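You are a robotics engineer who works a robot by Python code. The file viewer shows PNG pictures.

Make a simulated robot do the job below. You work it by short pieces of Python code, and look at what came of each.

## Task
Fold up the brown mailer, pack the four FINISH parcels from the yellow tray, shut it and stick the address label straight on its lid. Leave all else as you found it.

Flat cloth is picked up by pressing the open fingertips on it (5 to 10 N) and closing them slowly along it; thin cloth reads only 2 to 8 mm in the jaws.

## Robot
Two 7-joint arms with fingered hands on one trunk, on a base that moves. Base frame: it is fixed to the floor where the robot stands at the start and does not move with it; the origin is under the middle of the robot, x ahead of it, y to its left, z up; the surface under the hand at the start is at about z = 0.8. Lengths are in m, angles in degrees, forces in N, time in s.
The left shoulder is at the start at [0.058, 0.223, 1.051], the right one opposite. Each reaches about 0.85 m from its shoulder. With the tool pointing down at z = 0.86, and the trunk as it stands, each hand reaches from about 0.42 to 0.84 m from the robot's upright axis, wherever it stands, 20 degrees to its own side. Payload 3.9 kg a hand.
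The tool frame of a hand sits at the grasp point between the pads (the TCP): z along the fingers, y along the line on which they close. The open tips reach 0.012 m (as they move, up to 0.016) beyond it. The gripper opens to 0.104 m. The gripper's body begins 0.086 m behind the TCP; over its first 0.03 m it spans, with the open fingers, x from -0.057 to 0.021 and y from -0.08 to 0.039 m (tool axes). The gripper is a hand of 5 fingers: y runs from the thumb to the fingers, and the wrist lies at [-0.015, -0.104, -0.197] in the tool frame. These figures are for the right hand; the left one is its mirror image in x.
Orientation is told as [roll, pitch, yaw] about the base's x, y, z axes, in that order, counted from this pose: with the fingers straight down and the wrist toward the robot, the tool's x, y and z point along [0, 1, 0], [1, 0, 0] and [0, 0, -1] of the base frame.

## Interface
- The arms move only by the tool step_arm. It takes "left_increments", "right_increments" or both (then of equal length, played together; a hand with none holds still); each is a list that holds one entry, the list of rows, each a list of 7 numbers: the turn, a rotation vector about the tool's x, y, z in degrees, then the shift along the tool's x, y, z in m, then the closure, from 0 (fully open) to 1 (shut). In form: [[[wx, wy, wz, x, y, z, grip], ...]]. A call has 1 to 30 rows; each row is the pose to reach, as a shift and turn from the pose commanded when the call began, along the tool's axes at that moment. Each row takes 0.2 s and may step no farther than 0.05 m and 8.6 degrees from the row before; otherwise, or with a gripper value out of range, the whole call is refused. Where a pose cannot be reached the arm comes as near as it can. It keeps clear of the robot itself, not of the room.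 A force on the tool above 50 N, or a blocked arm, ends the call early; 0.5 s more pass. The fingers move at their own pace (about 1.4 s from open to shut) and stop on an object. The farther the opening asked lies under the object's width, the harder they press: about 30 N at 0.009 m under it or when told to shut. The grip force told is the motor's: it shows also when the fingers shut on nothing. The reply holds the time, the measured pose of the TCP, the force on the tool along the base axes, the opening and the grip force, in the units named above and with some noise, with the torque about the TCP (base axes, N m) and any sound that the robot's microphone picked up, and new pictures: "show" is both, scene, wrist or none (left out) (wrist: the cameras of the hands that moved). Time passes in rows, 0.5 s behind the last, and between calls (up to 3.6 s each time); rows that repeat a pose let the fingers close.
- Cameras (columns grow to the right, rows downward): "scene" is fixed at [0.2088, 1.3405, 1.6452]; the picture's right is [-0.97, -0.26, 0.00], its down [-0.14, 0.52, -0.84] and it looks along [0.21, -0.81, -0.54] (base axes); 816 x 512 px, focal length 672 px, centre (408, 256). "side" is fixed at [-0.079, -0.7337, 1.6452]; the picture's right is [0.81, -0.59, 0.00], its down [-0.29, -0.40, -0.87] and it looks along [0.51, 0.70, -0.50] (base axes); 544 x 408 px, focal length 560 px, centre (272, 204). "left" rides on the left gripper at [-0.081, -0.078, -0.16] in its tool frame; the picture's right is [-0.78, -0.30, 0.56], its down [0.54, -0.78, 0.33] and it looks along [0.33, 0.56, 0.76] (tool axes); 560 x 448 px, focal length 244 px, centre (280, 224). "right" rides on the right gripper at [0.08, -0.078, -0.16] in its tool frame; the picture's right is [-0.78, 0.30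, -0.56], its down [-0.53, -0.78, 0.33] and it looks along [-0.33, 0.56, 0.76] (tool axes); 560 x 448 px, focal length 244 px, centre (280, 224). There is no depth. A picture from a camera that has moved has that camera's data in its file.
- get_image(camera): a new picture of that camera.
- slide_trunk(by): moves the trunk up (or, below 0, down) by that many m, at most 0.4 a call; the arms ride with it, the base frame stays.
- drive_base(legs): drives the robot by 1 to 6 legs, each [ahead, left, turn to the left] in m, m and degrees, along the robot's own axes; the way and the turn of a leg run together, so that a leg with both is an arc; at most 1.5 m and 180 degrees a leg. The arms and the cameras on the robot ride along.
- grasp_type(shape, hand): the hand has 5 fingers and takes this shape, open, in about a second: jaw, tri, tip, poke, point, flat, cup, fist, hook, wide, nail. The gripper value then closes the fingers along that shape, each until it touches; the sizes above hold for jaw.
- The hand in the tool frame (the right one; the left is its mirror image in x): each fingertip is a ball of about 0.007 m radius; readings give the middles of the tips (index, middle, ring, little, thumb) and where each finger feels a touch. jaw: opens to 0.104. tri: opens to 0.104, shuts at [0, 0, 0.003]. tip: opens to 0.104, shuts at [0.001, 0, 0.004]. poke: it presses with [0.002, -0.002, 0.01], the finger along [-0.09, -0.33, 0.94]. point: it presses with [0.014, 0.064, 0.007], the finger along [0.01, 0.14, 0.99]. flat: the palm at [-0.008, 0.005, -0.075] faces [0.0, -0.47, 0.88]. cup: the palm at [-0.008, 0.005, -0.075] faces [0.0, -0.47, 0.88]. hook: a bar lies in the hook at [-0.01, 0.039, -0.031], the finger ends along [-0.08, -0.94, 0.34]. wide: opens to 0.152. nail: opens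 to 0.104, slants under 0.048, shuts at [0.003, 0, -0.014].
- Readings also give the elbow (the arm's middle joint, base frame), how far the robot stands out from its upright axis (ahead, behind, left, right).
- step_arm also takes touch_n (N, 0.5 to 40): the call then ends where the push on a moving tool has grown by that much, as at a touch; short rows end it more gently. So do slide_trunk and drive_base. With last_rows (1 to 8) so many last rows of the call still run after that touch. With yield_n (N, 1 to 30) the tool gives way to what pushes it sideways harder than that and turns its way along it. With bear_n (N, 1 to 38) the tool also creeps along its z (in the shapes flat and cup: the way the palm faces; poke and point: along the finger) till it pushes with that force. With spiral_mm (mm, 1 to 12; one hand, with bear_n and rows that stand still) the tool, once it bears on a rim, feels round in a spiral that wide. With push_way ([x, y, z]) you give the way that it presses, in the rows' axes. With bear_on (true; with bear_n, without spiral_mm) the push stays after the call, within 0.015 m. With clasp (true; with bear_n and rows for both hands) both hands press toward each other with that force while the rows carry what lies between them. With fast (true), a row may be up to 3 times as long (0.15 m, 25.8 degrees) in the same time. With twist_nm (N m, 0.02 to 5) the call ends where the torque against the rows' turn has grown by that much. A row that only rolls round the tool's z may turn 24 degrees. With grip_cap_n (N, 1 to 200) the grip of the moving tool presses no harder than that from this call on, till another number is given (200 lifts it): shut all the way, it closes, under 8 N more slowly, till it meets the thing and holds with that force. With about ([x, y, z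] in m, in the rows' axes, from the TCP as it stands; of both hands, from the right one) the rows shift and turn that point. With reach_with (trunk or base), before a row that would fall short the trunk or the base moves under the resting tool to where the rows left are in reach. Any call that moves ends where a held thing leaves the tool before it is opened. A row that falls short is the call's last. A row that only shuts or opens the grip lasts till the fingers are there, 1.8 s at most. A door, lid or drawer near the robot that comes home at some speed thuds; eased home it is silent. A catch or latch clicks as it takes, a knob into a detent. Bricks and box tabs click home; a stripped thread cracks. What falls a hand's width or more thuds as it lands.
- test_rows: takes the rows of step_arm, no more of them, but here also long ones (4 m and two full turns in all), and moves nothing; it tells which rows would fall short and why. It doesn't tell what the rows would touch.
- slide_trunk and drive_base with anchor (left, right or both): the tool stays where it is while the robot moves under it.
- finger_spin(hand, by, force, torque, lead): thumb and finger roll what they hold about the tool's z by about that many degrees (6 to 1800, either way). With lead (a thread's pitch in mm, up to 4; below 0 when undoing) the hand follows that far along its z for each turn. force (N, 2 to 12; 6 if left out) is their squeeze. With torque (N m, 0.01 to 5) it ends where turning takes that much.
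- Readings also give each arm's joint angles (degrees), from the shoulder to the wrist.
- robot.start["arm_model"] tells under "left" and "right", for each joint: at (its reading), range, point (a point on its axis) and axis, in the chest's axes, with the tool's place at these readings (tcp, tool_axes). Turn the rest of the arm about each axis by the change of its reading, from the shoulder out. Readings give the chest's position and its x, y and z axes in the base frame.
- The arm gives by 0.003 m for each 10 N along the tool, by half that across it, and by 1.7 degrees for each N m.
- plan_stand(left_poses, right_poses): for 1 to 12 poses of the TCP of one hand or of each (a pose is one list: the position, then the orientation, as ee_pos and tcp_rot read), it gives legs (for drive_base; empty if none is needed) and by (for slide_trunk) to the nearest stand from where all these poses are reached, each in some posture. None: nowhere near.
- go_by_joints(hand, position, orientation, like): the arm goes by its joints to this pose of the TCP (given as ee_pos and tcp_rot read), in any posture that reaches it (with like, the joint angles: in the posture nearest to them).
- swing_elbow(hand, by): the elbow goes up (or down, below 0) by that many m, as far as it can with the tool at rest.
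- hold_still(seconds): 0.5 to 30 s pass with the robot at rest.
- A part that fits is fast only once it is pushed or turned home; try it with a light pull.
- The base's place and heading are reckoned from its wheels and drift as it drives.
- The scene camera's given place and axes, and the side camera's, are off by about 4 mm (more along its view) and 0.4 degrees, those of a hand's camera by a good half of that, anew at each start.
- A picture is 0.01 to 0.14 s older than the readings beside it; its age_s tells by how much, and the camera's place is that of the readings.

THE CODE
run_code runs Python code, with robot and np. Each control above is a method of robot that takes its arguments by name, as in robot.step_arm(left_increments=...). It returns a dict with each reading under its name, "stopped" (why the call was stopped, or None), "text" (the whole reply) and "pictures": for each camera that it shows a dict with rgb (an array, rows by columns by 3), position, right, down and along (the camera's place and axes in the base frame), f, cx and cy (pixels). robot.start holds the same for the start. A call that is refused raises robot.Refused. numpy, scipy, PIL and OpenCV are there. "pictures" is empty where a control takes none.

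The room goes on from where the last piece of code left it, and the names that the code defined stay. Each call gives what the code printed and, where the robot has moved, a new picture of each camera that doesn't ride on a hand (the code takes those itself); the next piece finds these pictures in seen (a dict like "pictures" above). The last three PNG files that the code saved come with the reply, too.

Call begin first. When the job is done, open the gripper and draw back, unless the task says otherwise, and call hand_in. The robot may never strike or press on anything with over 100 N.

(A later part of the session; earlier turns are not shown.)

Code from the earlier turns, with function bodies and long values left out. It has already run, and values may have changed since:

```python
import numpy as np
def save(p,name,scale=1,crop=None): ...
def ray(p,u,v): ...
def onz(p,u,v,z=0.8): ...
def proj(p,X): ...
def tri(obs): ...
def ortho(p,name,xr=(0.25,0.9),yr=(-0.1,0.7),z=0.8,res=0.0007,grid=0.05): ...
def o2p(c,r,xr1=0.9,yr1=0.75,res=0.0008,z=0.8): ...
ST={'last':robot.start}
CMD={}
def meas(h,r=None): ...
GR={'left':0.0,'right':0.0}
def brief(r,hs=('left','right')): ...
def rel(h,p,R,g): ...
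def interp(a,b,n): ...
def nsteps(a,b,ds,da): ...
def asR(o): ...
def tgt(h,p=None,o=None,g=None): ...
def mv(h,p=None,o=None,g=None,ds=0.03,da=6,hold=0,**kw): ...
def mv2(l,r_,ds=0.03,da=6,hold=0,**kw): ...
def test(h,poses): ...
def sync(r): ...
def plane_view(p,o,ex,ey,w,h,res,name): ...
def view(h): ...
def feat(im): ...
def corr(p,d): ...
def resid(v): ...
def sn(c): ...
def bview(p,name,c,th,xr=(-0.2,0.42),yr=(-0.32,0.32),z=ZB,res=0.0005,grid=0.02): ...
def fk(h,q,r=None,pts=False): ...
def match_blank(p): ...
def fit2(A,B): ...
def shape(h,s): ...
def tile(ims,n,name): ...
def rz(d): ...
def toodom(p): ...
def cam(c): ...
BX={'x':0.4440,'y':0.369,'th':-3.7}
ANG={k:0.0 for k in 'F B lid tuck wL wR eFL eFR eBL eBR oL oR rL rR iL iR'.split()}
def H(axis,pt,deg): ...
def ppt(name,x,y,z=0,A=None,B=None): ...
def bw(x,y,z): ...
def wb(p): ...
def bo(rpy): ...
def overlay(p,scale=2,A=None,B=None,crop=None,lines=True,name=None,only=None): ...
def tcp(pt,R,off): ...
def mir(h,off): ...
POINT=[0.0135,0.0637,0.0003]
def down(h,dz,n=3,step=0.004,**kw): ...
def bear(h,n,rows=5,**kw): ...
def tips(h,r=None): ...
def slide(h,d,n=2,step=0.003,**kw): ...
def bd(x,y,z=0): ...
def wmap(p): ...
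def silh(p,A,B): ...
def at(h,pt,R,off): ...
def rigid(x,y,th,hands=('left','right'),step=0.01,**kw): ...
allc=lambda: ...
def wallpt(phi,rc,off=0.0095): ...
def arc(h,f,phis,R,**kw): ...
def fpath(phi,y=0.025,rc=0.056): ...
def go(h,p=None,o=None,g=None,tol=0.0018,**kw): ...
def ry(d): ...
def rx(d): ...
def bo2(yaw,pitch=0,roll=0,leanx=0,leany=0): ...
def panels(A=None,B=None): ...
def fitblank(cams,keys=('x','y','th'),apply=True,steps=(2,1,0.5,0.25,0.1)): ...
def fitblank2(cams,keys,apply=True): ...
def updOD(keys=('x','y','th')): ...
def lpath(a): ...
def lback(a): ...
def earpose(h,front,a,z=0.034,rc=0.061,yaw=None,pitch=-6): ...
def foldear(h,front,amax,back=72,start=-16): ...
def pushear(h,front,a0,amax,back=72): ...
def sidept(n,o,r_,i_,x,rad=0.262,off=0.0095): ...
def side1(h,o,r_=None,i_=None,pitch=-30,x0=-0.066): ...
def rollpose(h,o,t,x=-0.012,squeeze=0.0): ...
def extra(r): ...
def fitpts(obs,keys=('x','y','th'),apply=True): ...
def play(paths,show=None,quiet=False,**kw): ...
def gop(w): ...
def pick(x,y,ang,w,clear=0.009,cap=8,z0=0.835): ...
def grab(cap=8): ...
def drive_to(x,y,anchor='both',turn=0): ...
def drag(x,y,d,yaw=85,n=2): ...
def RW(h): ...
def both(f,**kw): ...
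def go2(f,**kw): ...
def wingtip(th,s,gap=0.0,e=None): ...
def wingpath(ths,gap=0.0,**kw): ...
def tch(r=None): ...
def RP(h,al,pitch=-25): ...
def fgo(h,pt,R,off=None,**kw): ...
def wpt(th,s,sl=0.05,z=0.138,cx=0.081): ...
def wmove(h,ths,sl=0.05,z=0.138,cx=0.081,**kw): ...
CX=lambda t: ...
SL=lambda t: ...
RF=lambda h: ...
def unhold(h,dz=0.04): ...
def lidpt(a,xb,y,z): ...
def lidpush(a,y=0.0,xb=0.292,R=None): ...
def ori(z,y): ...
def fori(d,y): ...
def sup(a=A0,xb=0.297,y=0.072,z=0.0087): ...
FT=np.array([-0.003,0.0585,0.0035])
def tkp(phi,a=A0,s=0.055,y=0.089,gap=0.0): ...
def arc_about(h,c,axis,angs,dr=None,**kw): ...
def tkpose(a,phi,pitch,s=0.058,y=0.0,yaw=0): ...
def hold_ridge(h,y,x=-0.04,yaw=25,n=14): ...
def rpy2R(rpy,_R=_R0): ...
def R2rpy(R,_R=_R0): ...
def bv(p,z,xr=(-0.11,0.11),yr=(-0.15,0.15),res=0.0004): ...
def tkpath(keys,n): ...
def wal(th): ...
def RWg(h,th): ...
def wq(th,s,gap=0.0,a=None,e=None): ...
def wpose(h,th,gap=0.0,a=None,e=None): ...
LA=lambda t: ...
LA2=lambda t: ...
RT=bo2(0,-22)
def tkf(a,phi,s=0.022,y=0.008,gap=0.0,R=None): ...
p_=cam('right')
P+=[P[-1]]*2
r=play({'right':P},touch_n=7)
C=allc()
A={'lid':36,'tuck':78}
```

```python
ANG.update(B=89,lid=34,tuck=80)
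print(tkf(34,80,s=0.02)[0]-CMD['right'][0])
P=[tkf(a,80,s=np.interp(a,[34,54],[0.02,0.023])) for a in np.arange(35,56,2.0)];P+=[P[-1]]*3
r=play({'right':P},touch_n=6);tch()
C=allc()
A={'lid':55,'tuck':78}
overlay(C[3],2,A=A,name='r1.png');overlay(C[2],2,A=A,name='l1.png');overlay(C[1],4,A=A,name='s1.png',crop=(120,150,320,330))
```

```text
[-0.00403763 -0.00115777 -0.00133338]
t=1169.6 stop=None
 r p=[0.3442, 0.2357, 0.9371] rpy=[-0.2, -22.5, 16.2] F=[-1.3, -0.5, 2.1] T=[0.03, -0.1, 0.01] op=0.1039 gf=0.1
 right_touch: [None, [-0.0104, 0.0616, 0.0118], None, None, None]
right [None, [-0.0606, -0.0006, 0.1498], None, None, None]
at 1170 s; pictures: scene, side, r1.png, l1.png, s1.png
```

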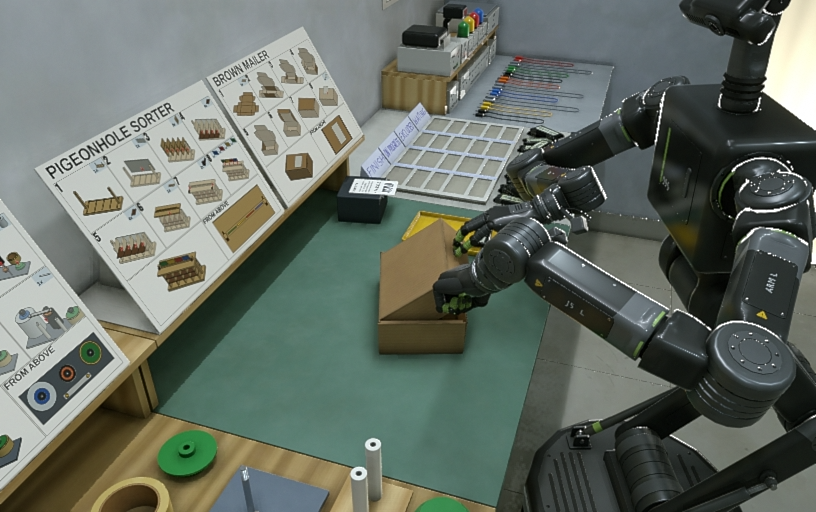

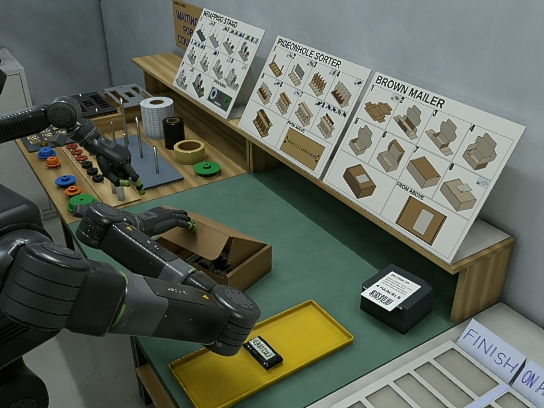

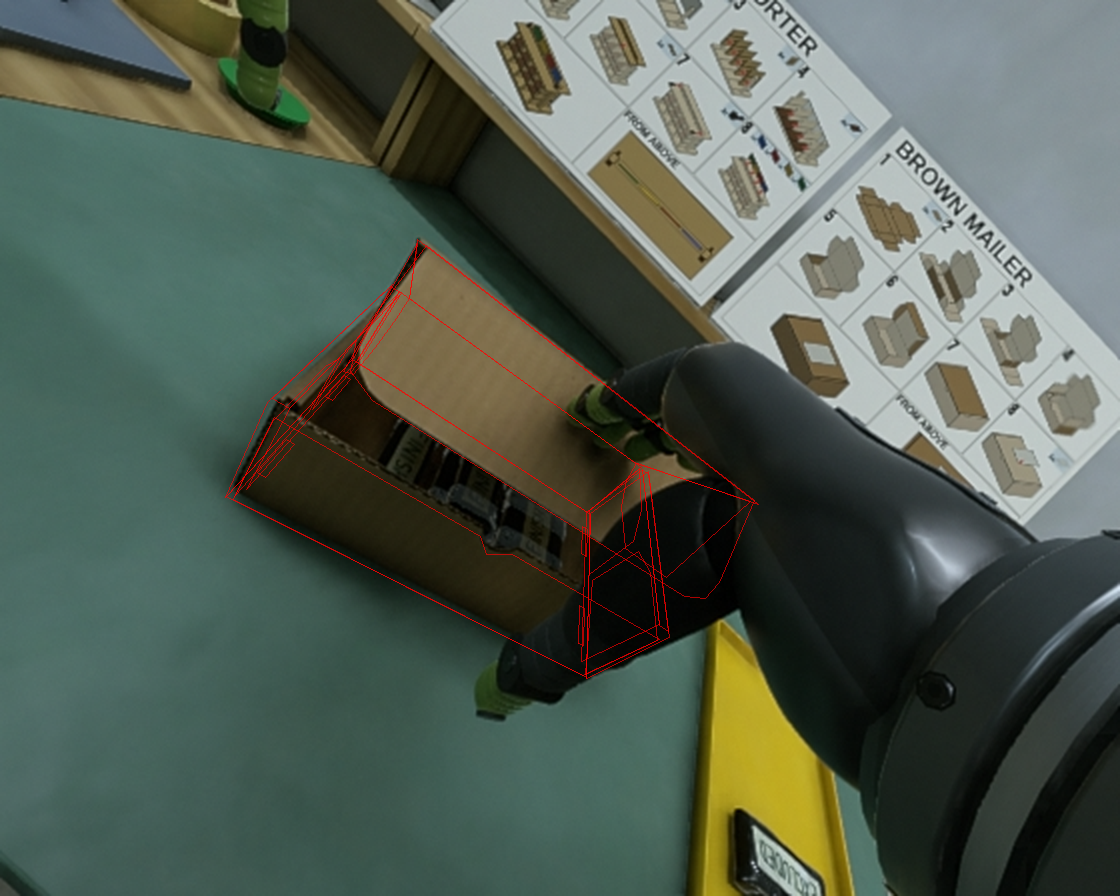

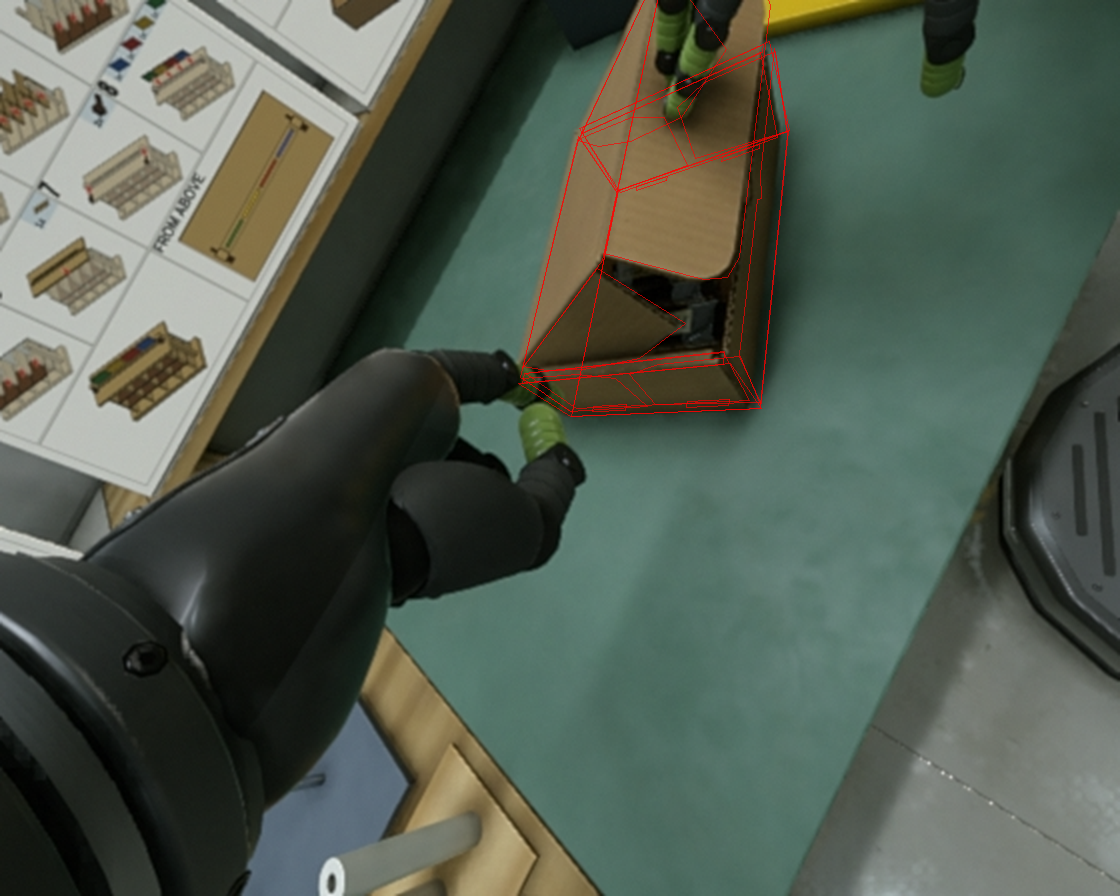

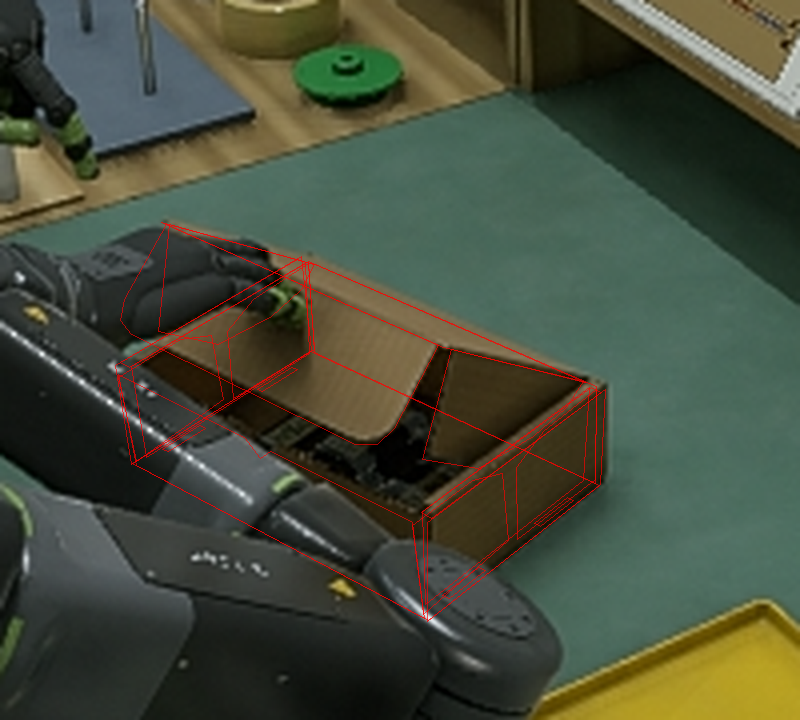

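```python
d_=bd(0.006,0,0);BX['x']+=d_[0];BX['y']+=d_[1]
P=[tkf(a,np.interp(a,[30,55],[70,80]),s=0.027) for a in np.arange(52,25,-3.0)]+[tkf(26,70,s=0.027,gap=g_) for g_ in (0.01,0.02,0.03,0.03)]
r=play({'right':P});tch()
C=allc()
ANG.update(lid=33,tuck=70,B=87)
fitblank([C[2],C[3]],['x','y','th'])
fitblank([C[0],C[1]],['lid'])
overlay(C[3],2,name='r1.png');overlay(C[2],2,name='l1.png');overlay(C[0],3,name='s1.png',crop=(310,130,540,380))
```

```text
t=1172.4 stop=None
 r p=[0.3988, 0.2516, 1.0316] rpy=[0.0, -22.1, 16.2] F=[-0.6, -0.7, -0.3] T=[0.01, -0.02, 0.01] op=0.1038 gf=0.0
fit {'x': 0.475, 'y': 0.2593, 'th': 16.5}
fit {'lid': 37.25}
at 1172 s; pictures: scene, side, r1.png, l1.png, s1.png
```

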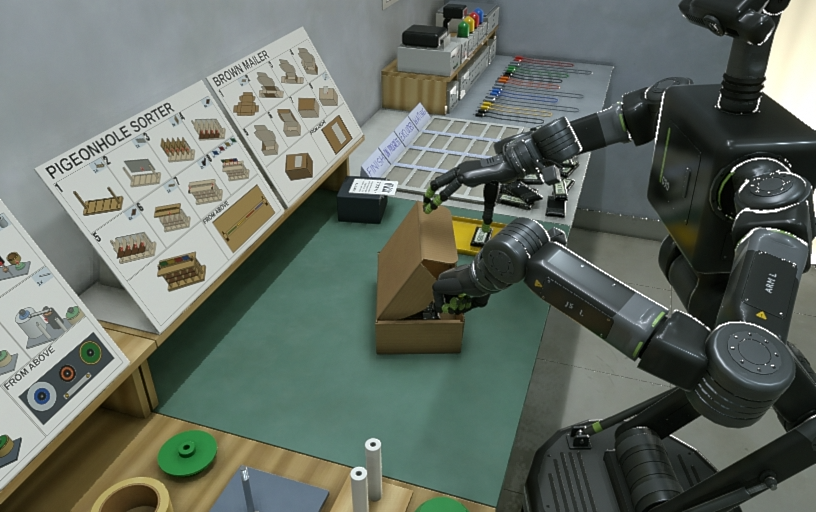

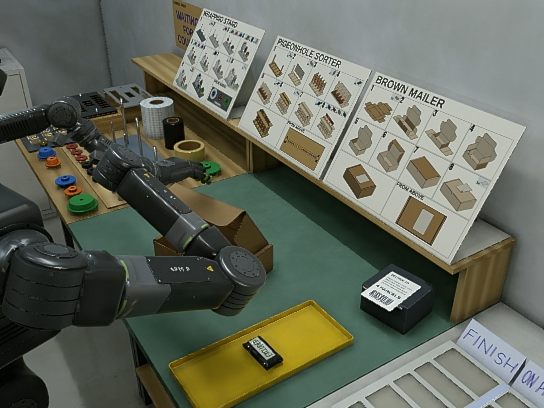

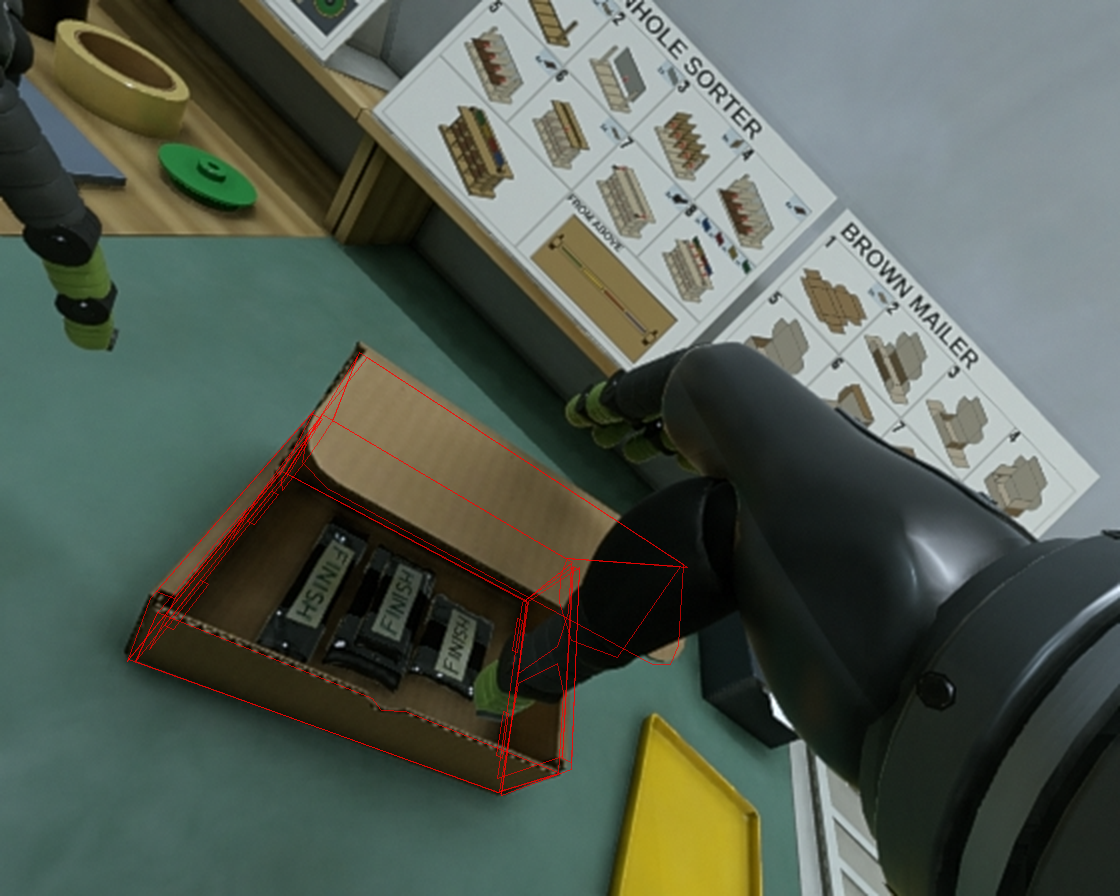

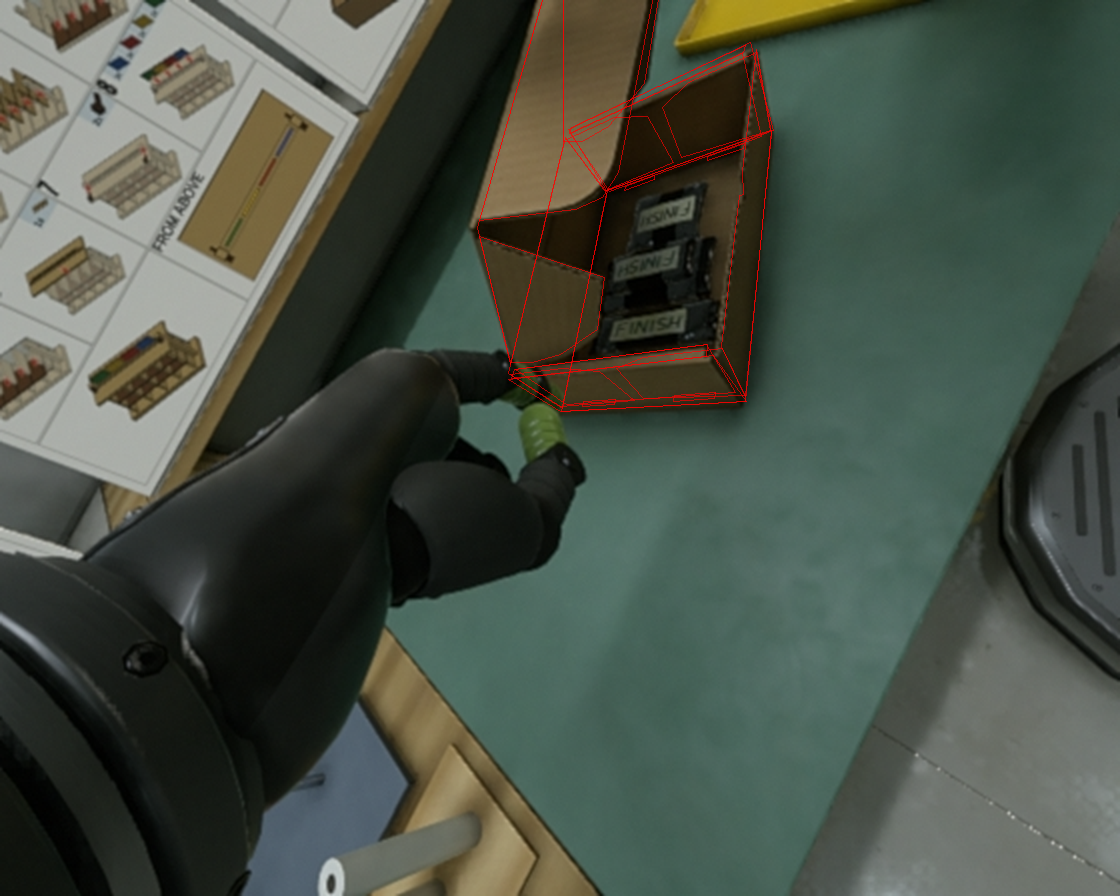

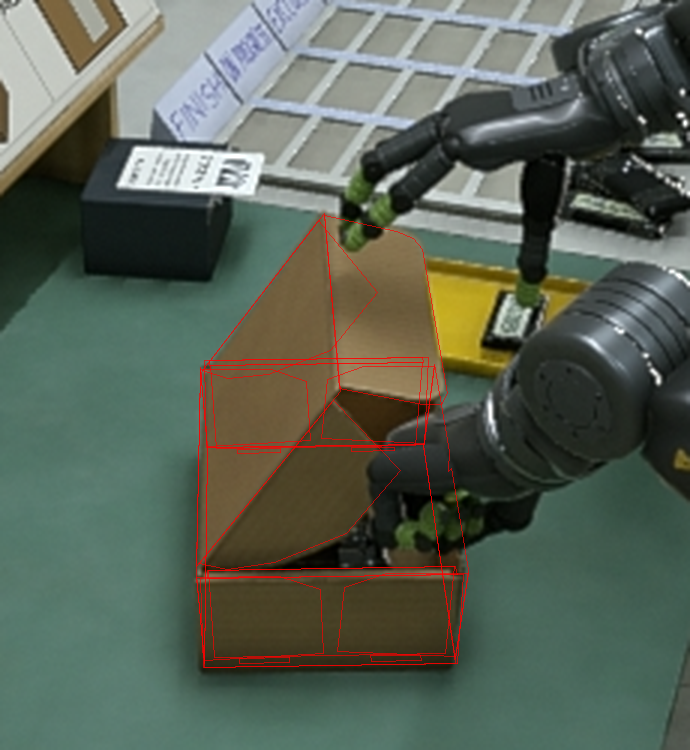

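```python
BX.update(x=0.4748,y=0.2612,th=16.3);ANG.update(lid=36.5,tuck=69,B=87)
G_=0.068;GG=1-(G_-0.015)/0.104;YP=0.078
def clpose(lam,phi,s=0.05,lift=0.0,G=G_,g=None,B=87):
    """thumb on the flap (angle phi, s from its crease), fingers on the lid leaning lam"""
    l=np.radians(lam);f=np.radians(phi);e1=np.array([np.cos(l),np.sin(l)]);e3=np.array([-np.sin(l),np.cos(l)])
    hinge=wb(ppt('B',0.152,0,0,A={'B':B}))[[0,2]];cr=hinge+0.155*e3
    T_=np.array([-s*np.sin(f)+0.0087*np.cos(f),s*np.cos(f)+0.0087*np.sin(f)])
    d=np.sqrt(G**2-(0.0087-T_[0])**2)-T_[1];F_=np.array([0.0087,-d])
    Tw=cr+T_[0]*e1+T_[1]*e3;Fw=cr+F_[0]*e1+F_[1]*e3
    y=(Fw-Tw)/G;z=np.array([y[1],-y[0]]);m=(Tw+Fw)/2-(0.0035+lift)*z
    R=ori((z[0],0,z[1]),(y[0],0,y[1]))
    return (bw(m[0],YP,m[1]),R,GG if g is None else g)
for k in ((33.5,69),(42,69),(55,101),(67,101)): q=clpose(*k);print(k,wb(q[0]).round(4),R2rpy(q[1]).round(1))
print(test('right',[clpose(33.5,69,lift=0.03)[:2],clpose(33.5,69)[:2],clpose(55,101)[:2],clpose(67,101)[:2],clpose(90,90,s=0.01)[:2] if 0 else clpose(72,97,s=0.04)[:2]]))
RB=bo2(-75,-30)
print(test('left',[(at('left',q,RB,POINT),RB) for q in ((0.02,0.15,0.19),(0.112,0.108,0.16),(0.105,0.106,0.033),(0.0964,0.104,0.033))]))
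```

```text
(33.5, 69) [-0.0183  0.078   0.2011] [ 0.   6.3 16.3]
(42, 69) [-0.0359  0.078   0.1846] [ 0.  -2.2 16.3]
(55, 101) [-0.0424  0.078   0.1392] [  0.  -25.9  16.3]
(67, 101) [-0.0532  0.078   0.1115] [  0.  -37.9  16.3]
every row is in reach
right fingertips at the last pose, as now bent (base frame): [[0.453, 0.342, 0.93], [0.458, 0.325, 0.929], [0.461, 0.309, 0.932], [0.455, 0.291, 0.948], [0.354, 0.306, 0.873]]
left hand would fall short: row 3, 4 (row 3: the arm is stretched; short by 0.032 m and 0.0 degrees; the last pose is in reach with the trunk moved by -0.1 m; with reach_with the robot looks for a place from which the rows are in reach)
left fingertips at the last pose, as now bent (base frame): [[0.537, 0.39, 0.832], [0.511, 0.478, 0.847], [0.522, 0.49, 0.85], [0.531, 0.498, 0.853], [0.512, 0.422, 0.84]]
at 1172 s; pictures: scene, side
```

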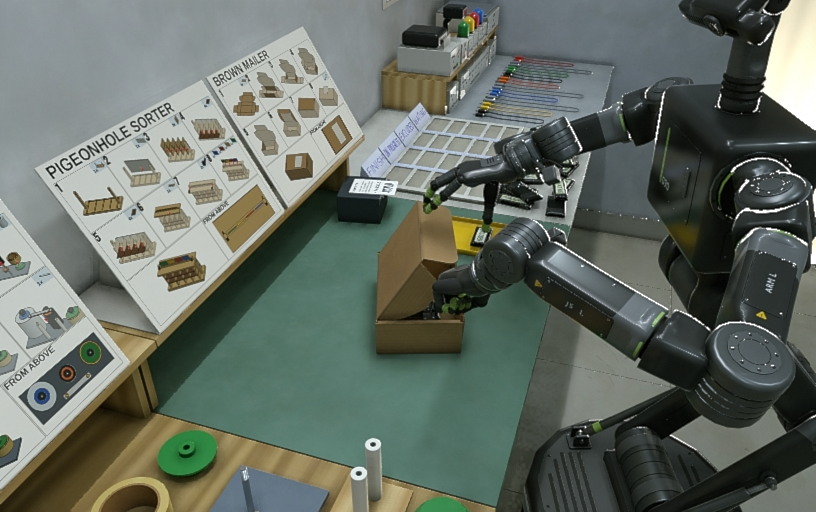

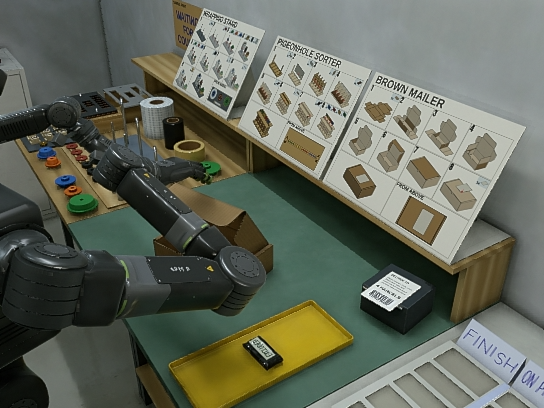

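```python
cs=allc()
print(BX,ANG)
for h in ('left','right'):
    p,R=meas(h); print(h,np.round(p,4),np.round(R2rpy(R),1),np.round(wb(p),4))
r=ST['last']
print(r['text'])
save(cs[0],'a.png',3,(310,130,540,380))
save(cs[1],'b.png',2)
save(cs[3],'c.png',2)
```

```text
{'x': 0.4748, 'y': 0.2612, 'th': 16.3, 'tilt': 0.0} {'F': 86, 'B': 87, 'lid': 36.5, 'tuck': 69, 'wL': 93, 'wR': 95, 'eFL': 90, 'eFR': 90, 'eBL': 90, 'eBR': 90, 'oL': 88, 'oR': 87, 'rL': 91, 'rR': 90, 'iL': 91, 'iR': 90}
left [0.3378 0.4821 0.9699] [  0.2   0.1 -38.9] [-0.0695  0.2505  0.1699]
right [0.3988 0.2516 1.0316] [  0.  -22.1  16.2] [-0.0756  0.0121  0.2316]
clock: 1172.4
left_ee_pos: [0.3378, 0.4821, 0.9699]
left_tcp_rot: [0.2, 0.1, -38.9]
left_wrist_force: [0.1, 1.2, 0.0]
left_torque: [-0.01, 0.01, -0.02]
left_opening: 0.0
left_grasp_force: 0.1
left_shape: point
left_fingertips: [[-0.014, 0.0621, -0.0006], [0.0101, -0.0065, -0.0569], [0.0247, -0.0102, -0.0618], [0.037, -0.0098, -0.0658], [-0.0174, 0.0309, -0.0276]]
left_joint angles: [69.0, 61.9, -59.6, 106.6, 90.2, -66.0, -13.9]
left_elbow: [-0.0123, 0.6705, 1.1071]
right_ee_pos: [0.3988, 0.2516, 1.0316]
right_tcp_rot: [0.0, -22.1, 16.2]
right_wrist_force: [-0.6, -0.7, -0.3]
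right_torque: [0.01, -0.02, 0.01]
right_opening: 0.1038
right_grasp_force: 0.0
right_shape: jaw
right_fingertips: [[0.0054, 0.0592, 0.0029], [-0.0116, 0.0594, 0.0041], [-0.0283, 0.0587, 0.0007], [-0.0428, 0.0566, -0.0187], [0.0, -0.0608, 0.0022]]
right_joint angles: [65.5, 14.7, -62.3, 122.2, 11.4, -109.5, 66.1]
right_elbow: [0.3195, -0.0641, 1.0299]
right joints allow a turn about the tool's z of: [10.0, -250.0]
trunk travel left (down, up): [-0.284, 0.107]
robot x, y, heading: [-0.0561, 0.1309, 14.8]
stands out: [0.538, 0.376, 0.582, 0.36]
chest position: [-0.0722, 0.1324, 1.1685]
chest axes: [[0.9654, 0.2568, -0.0446], [-0.2571, 0.9664, -0.0015], [0.0427, 0.0129, 0.999]]
at 1172 s; pictures: a.png, b.png, c.png
```

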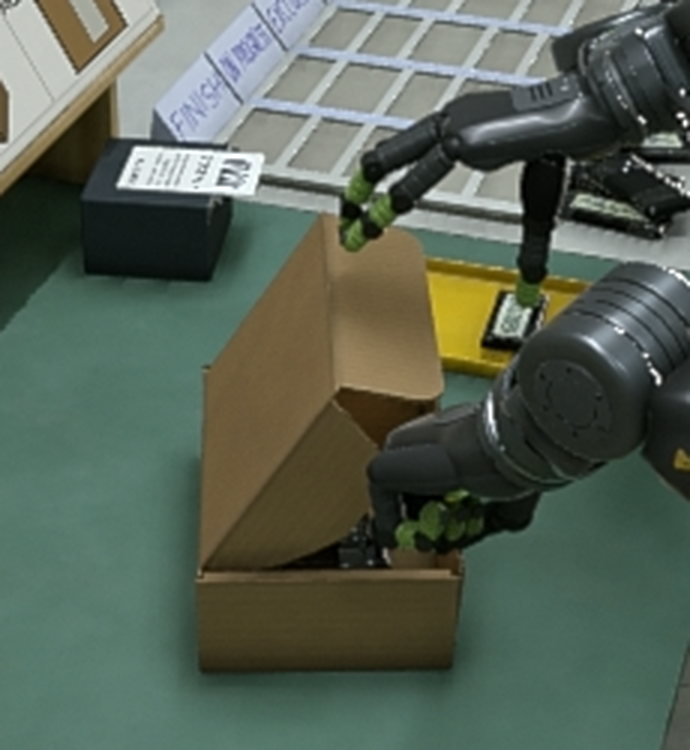

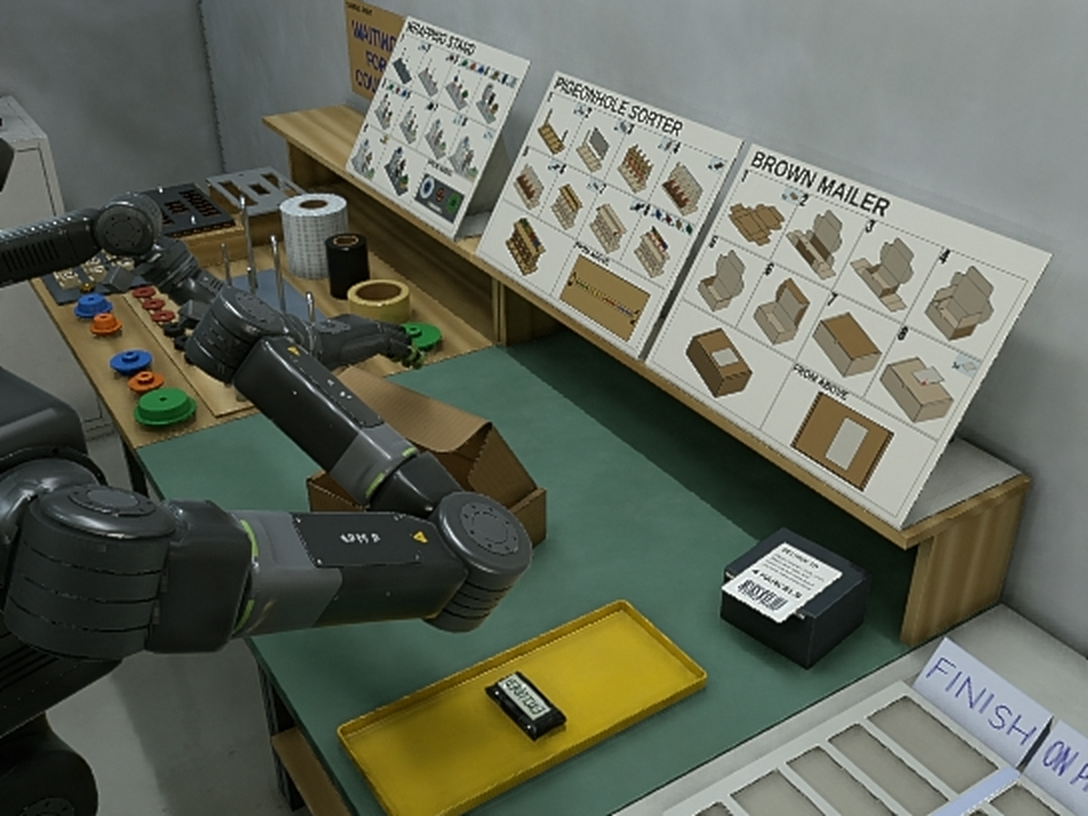

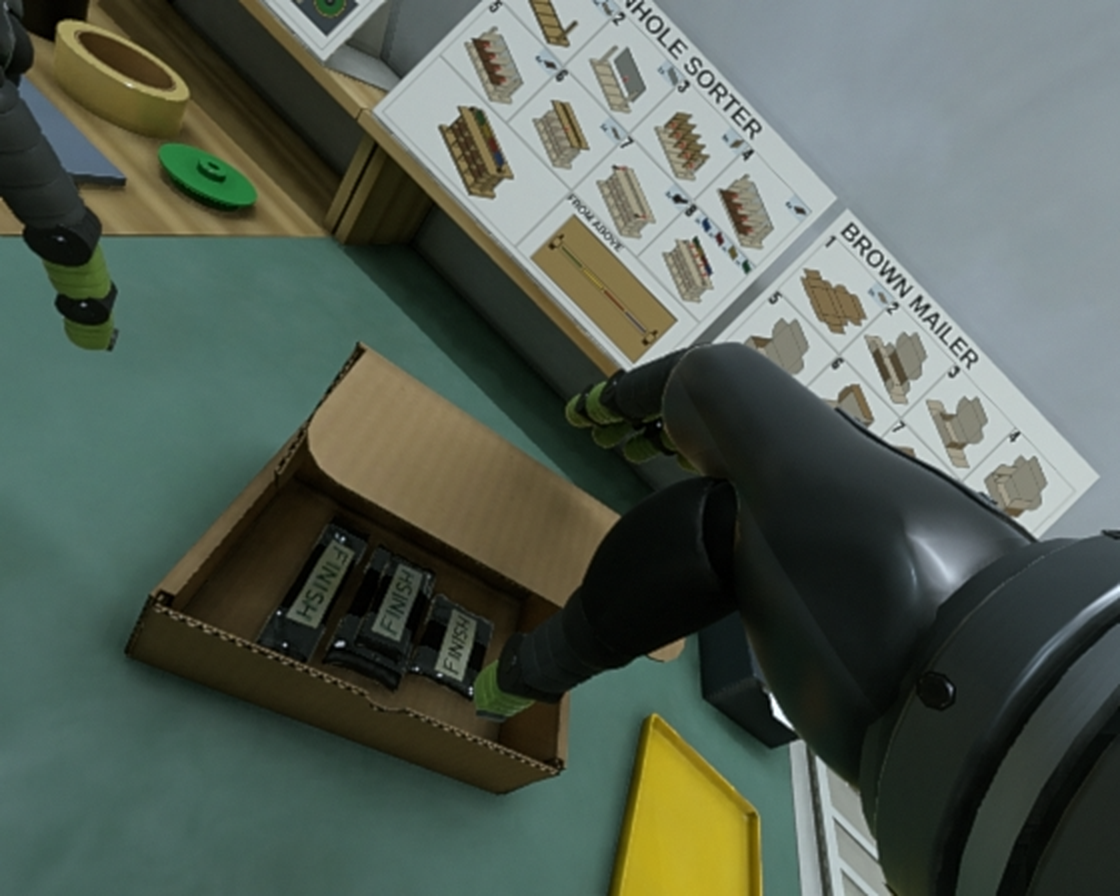

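```python
r=robot.slide_trunk(by=-0.1,anchor='both');sync(r);brief(r);print(r['chest position'],r['stopped'])
RB=bo2(-75,-30)
pts=[(0.02,0.15,0.19),(0.112,0.108,0.16),(0.105,0.106,0.033),(0.0964,0.104,0.033)]
test('left',[(at('left',p,RB,POINT),RB) for p in pts])
print(YP,GG,G_)
seq=[clpose(33.5,69,lift=0.03),clpose(33.5,69),clpose(42,69),clpose(55,101),clpose(64,101),clpose(67,101),clpose(72,97,s=0.04)]
test('right',[(p,R) for p,R,g in seq])
for p,R,g in seq: print(np.round(wb(p),4),np.round(R2rpy(R),1),round(g,3))
for p in pts:
    t=at('left',p,RB,POINT); print(np.round(t,3), 'wrist',np.round(t+RB@[0.015,-0.104,-0.197],3),'cam',np.round(t+RB@[-0.081,-0.078,-0.16],3))
```

```text
t=1174.9 stop=None
 l p=[0.3389, 0.4813, 0.971] rpy=[0.3, 0.1, -38.9] F=[0.1, 0.2, 0.2] T=[-0.02, -0.01, 0.0] op=0.0000 gf=0.0
 r p=[0.3995, 0.2518, 1.0324] rpy=[0.0, -22.2, 16.2] F=[-0.4, -0.1, 0.2] T=[0.0, 0.0, -0.02] op=0.1038 gf=0.0
[-0.0416, 0.1399, 1.0674] None
0.078 0.4903846153846153 0.068
[-0.015   0.078   0.2309] [ 0.   6.3 16.3] 0.49
[-0.0183  0.078   0.2011] [ 0.   6.3 16.3] 0.49
[-0.0359  0.078   0.1846] [ 0.  -2.2 16.3] 0.49
[-0.0424  0.078   0.1392] [  0.  -25.9  16.3] 0.49
[-0.051   0.078   0.1186] [  0.  -34.9  16.3] 0.49
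[-0.0532  0.078   0.1115] [  0.  -37.9  16.3] 0.49
[-0.0517  0.078   0.1041] [ -0.  -28.7  16.3] 0.49
[0.435 0.465 0.958] wrist [0.35  0.634 1.077] cam [0.289 0.549 1.058]
[0.535 0.451 0.928] wrist [0.45  0.619 1.047] cam [0.389 0.535 1.028]
[0.529 0.447 0.801] wrist [0.443 0.616 0.92 ] cam [0.383 0.531 0.901]
[0.521 0.442 0.801] wrist [0.436 0.611 0.92 ] cam [0.375 0.526 0.901]
at 1175 s; pictures: scene, side
```

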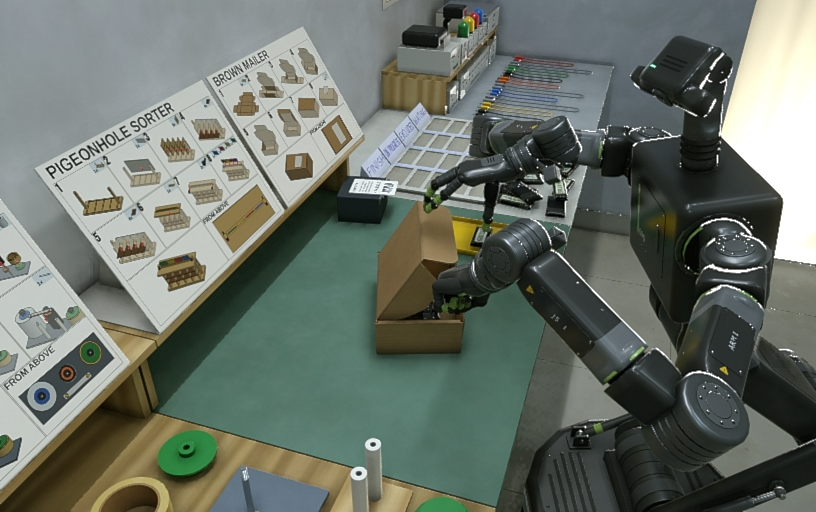

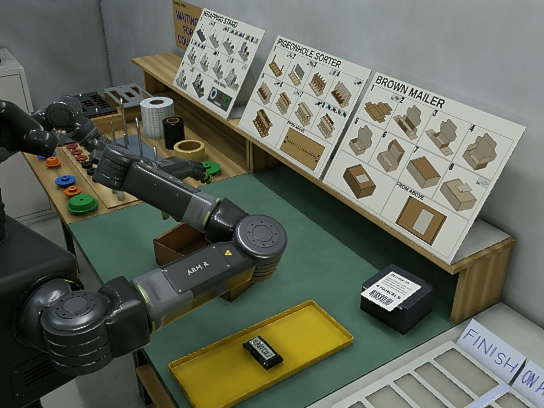

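```python
print(test('left',[(at('left',p,RB,POINT),RB) for p in pts]))
print(test('right',[(p,R) for p,R,g in seq]))
r=fgo('left',(0.02,0.17,0.19),RB);print(r['left_elbow'],r['left_joint angles'])
r=fgo('left',(0.112,0.125,0.15),RB);print(r['left_elbow'],r['left_joint angles'])
save(cam('left'),'c.png',2)
```

```text
every row is in reach
left fingertips at the last pose, as now bent (base frame): [[0.536, 0.39, 0.831], [0.51, 0.478, 0.846], [0.521, 0.49, 0.849], [0.53, 0.498, 0.852], [0.511, 0.422, 0.839]]
every row is in reach
right fingertips at the last pose, as now bent (base frame): [[0.453, 0.342, 0.93], [0.458, 0.326, 0.929], [0.461, 0.309, 0.933], [0.455, 0.292, 0.949], [0.354, 0.307, 0.874]]
t=1176.7 stop=None
 l p=[0.4287, 0.4859, 0.958] rpy=[-0.4, -30.0, -58.3] F=[-0.3, 0.3, -0.5] T=[0.05, 0.02, -0.01] op=0.0000 gf=0.0
[0.0568, 0.6566, 0.9731] [69.7, 52.6, -41.2, 83.7, 121.6, -69.0, -53.5]
t=1178.7 stop=None
 l p=[0.5287, 0.4663, 0.9179] rpy=[0.1, -30.1, -59.1] F=[0.0, -0.3, 0.9] T=[-0.03, 0.0, 0.0] op=0.0000 gf=0.0
[0.1469, 0.5997, 0.9695] [77.3, 34.4, -45.7, 57.2, 116.3, -71.9, -64.7]
at 1179 s; pictures: scene, side, c.png
```

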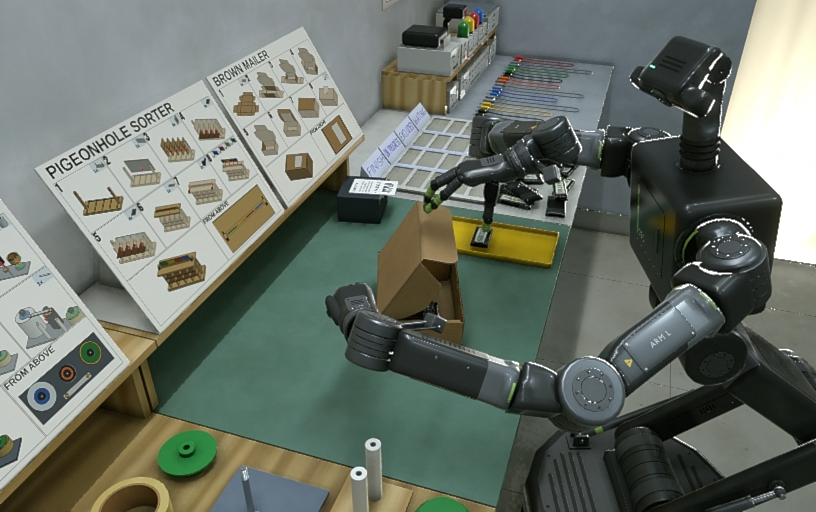

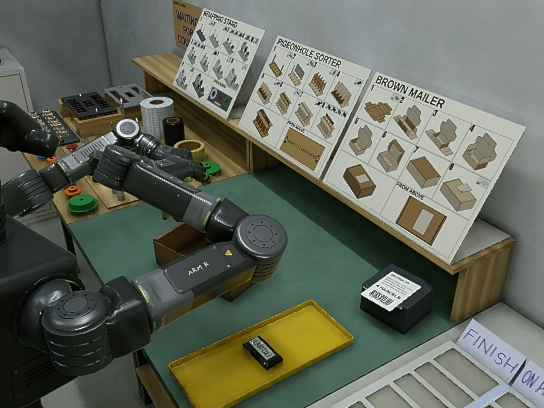

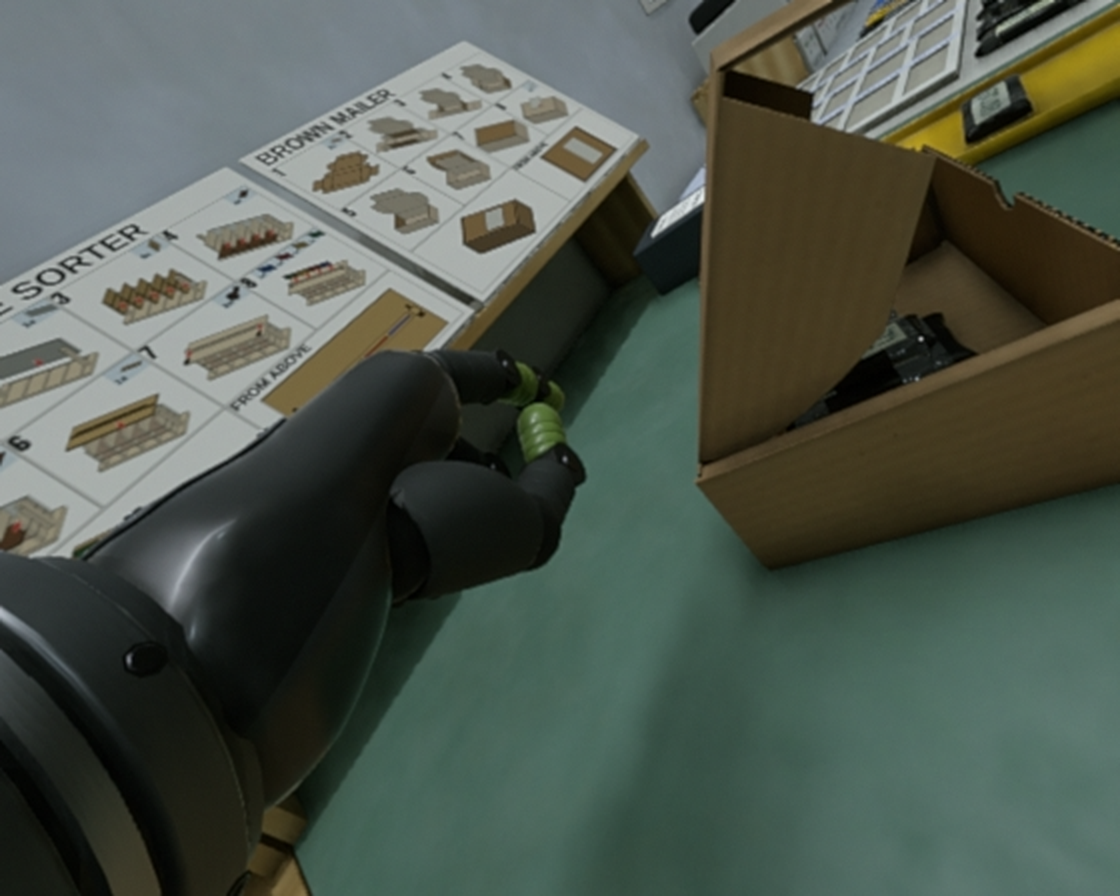

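```python
r=mv('left',at('left',(0.108,0.108,0.085),RB,POINT),RB,ds=0.01,touch_n=3);print(r['left_elbow'],r['left_joint angles']);tch()
if not r['stopped'] and r['left_elbow'][2]>0.92:
    r=mv('left',at('left',(0.106,0.106,0.035),RB,POINT),RB,ds=0.01,touch_n=3);print(r['left_elbow'],r['left_joint angles']);tch()
print([np.round(wb(t),4) for t in tips('left')])
save(cam('left'),'c.png',2)
```

```text
t=1181.8 stop=None
 l p=[0.5308, 0.448, 0.8544] rpy=[0.0, -30.3, -59.1] F=[0.3, -0.3, -0.1] T=[0.0, 0.01, 0.02] op=0.0000 gf=0.1
[0.1466, 0.5926, 0.9392] [71.2, 33.3, -47.2, 58.1, 116.9, -66.9, -69.5]
t=1184.2 stop=None
 l p=[0.5295, 0.4458, 0.8031] rpy=[0.1, -30.2, -59.1] F=[0.5, -0.5, 0.3] T=[-0.01, 0.0, -0.03] op=0.0000 gf=0.0
[0.1416, 0.5801, 0.9171] [66.8, 31.2, -46.0, 54.6, 116.5, -66.0, -75.5]
[array([-0.3991, -0.0443, -0.7652]), array([-0.3725,  0.0425, -0.751 ]), array([-0.3577,  0.0478, -0.7486]), array([-0.3454,  0.0491, -0.7449]), array([-0.4013, -0.0037, -0.7575])]
at 1184 s; pictures: scene, side, c.png
```

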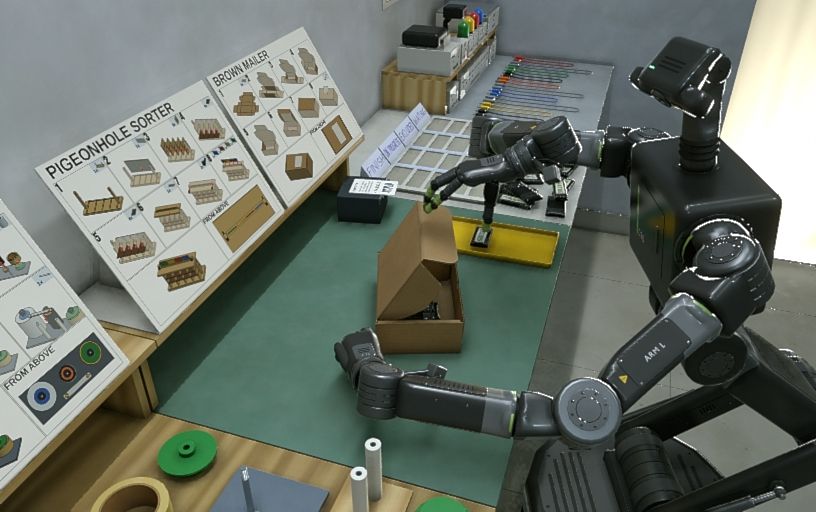

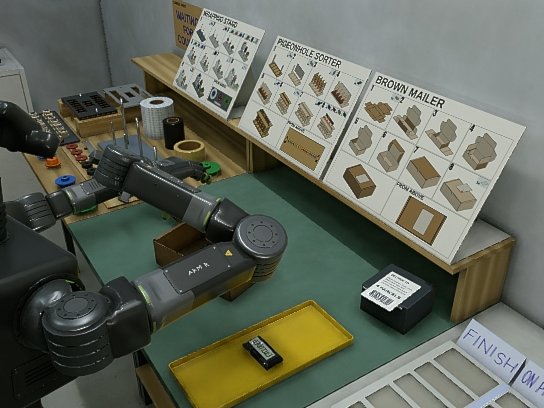

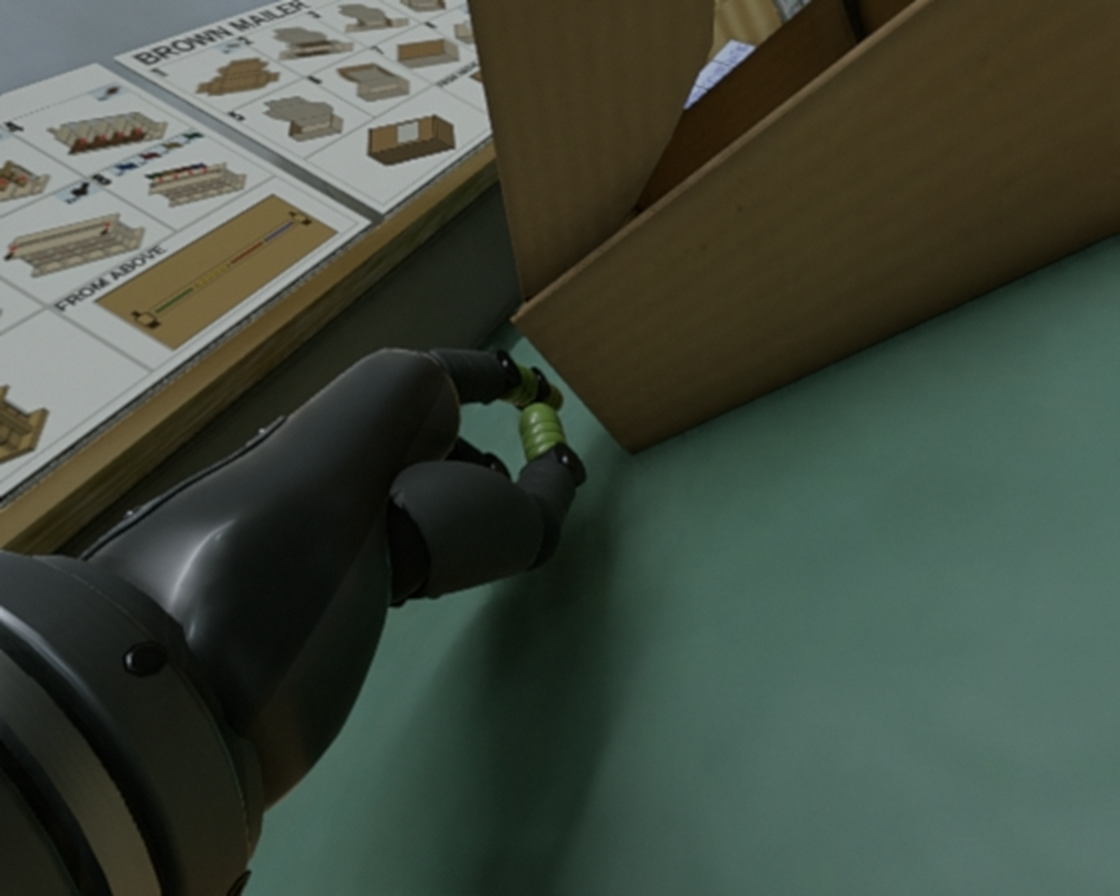

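```python
r=mv('left',at('left',(0.0964,0.104,0.034),RB,POINT),RB,ds=0.003,hold=1);tch()
print(np.round(tips('left'),4))
p,R,g=clpose(33.5,69,lift=0.035)
r=go('right',p,R,g);print(r['right_elbow'],r['right_joint angles'])
print(np.round(tips('right'),4))
cs=allc()
save(cs[2],'c.png',2);save(cs[3],'d.png',2);overlay(cs[0],3,crop=(310,130,540,380),name='a.png')
```

```text
t=1185.5 stop=None
 l p=[0.5202, 0.4414, 0.8031] rpy=[0.1, -30.2, -59.1] F=[-0.5, 0.5, 0.4] T=[0.02, -0.01, -0.03] op=0.0000 gf=0.1
[[0.0941 0.105  0.0348]
 [0.0952 0.1959 0.049 ]
 [0.1079 0.205  0.0514]
 [0.1194 0.2098 0.0551]
 [0.0805 0.1434 0.0425]]
t=1187.2 stop=None
 r p=[0.4385, 0.3311, 1.0364] rpy=[0.1, 6.3, 16.2] F=[0.0, 0.5, 0.0] T=[0.04, -0.01, -0.02] op=0.0533 gf=0.1
[0.3616, 0.0075, 1.149] [113.2, 5.0, -74.7, 80.1, 71.4, -99.6, 70.3]
[[ 0.0186  0.0835  0.2284]
 [ 0.0179  0.0665  0.2295]
 [ 0.0189  0.05    0.2329]
 [ 0.0212  0.034   0.2439]
 [-0.0492  0.077   0.2376]]
at 1187 s; pictures: scene, side, c.png, d.png, a.png
```

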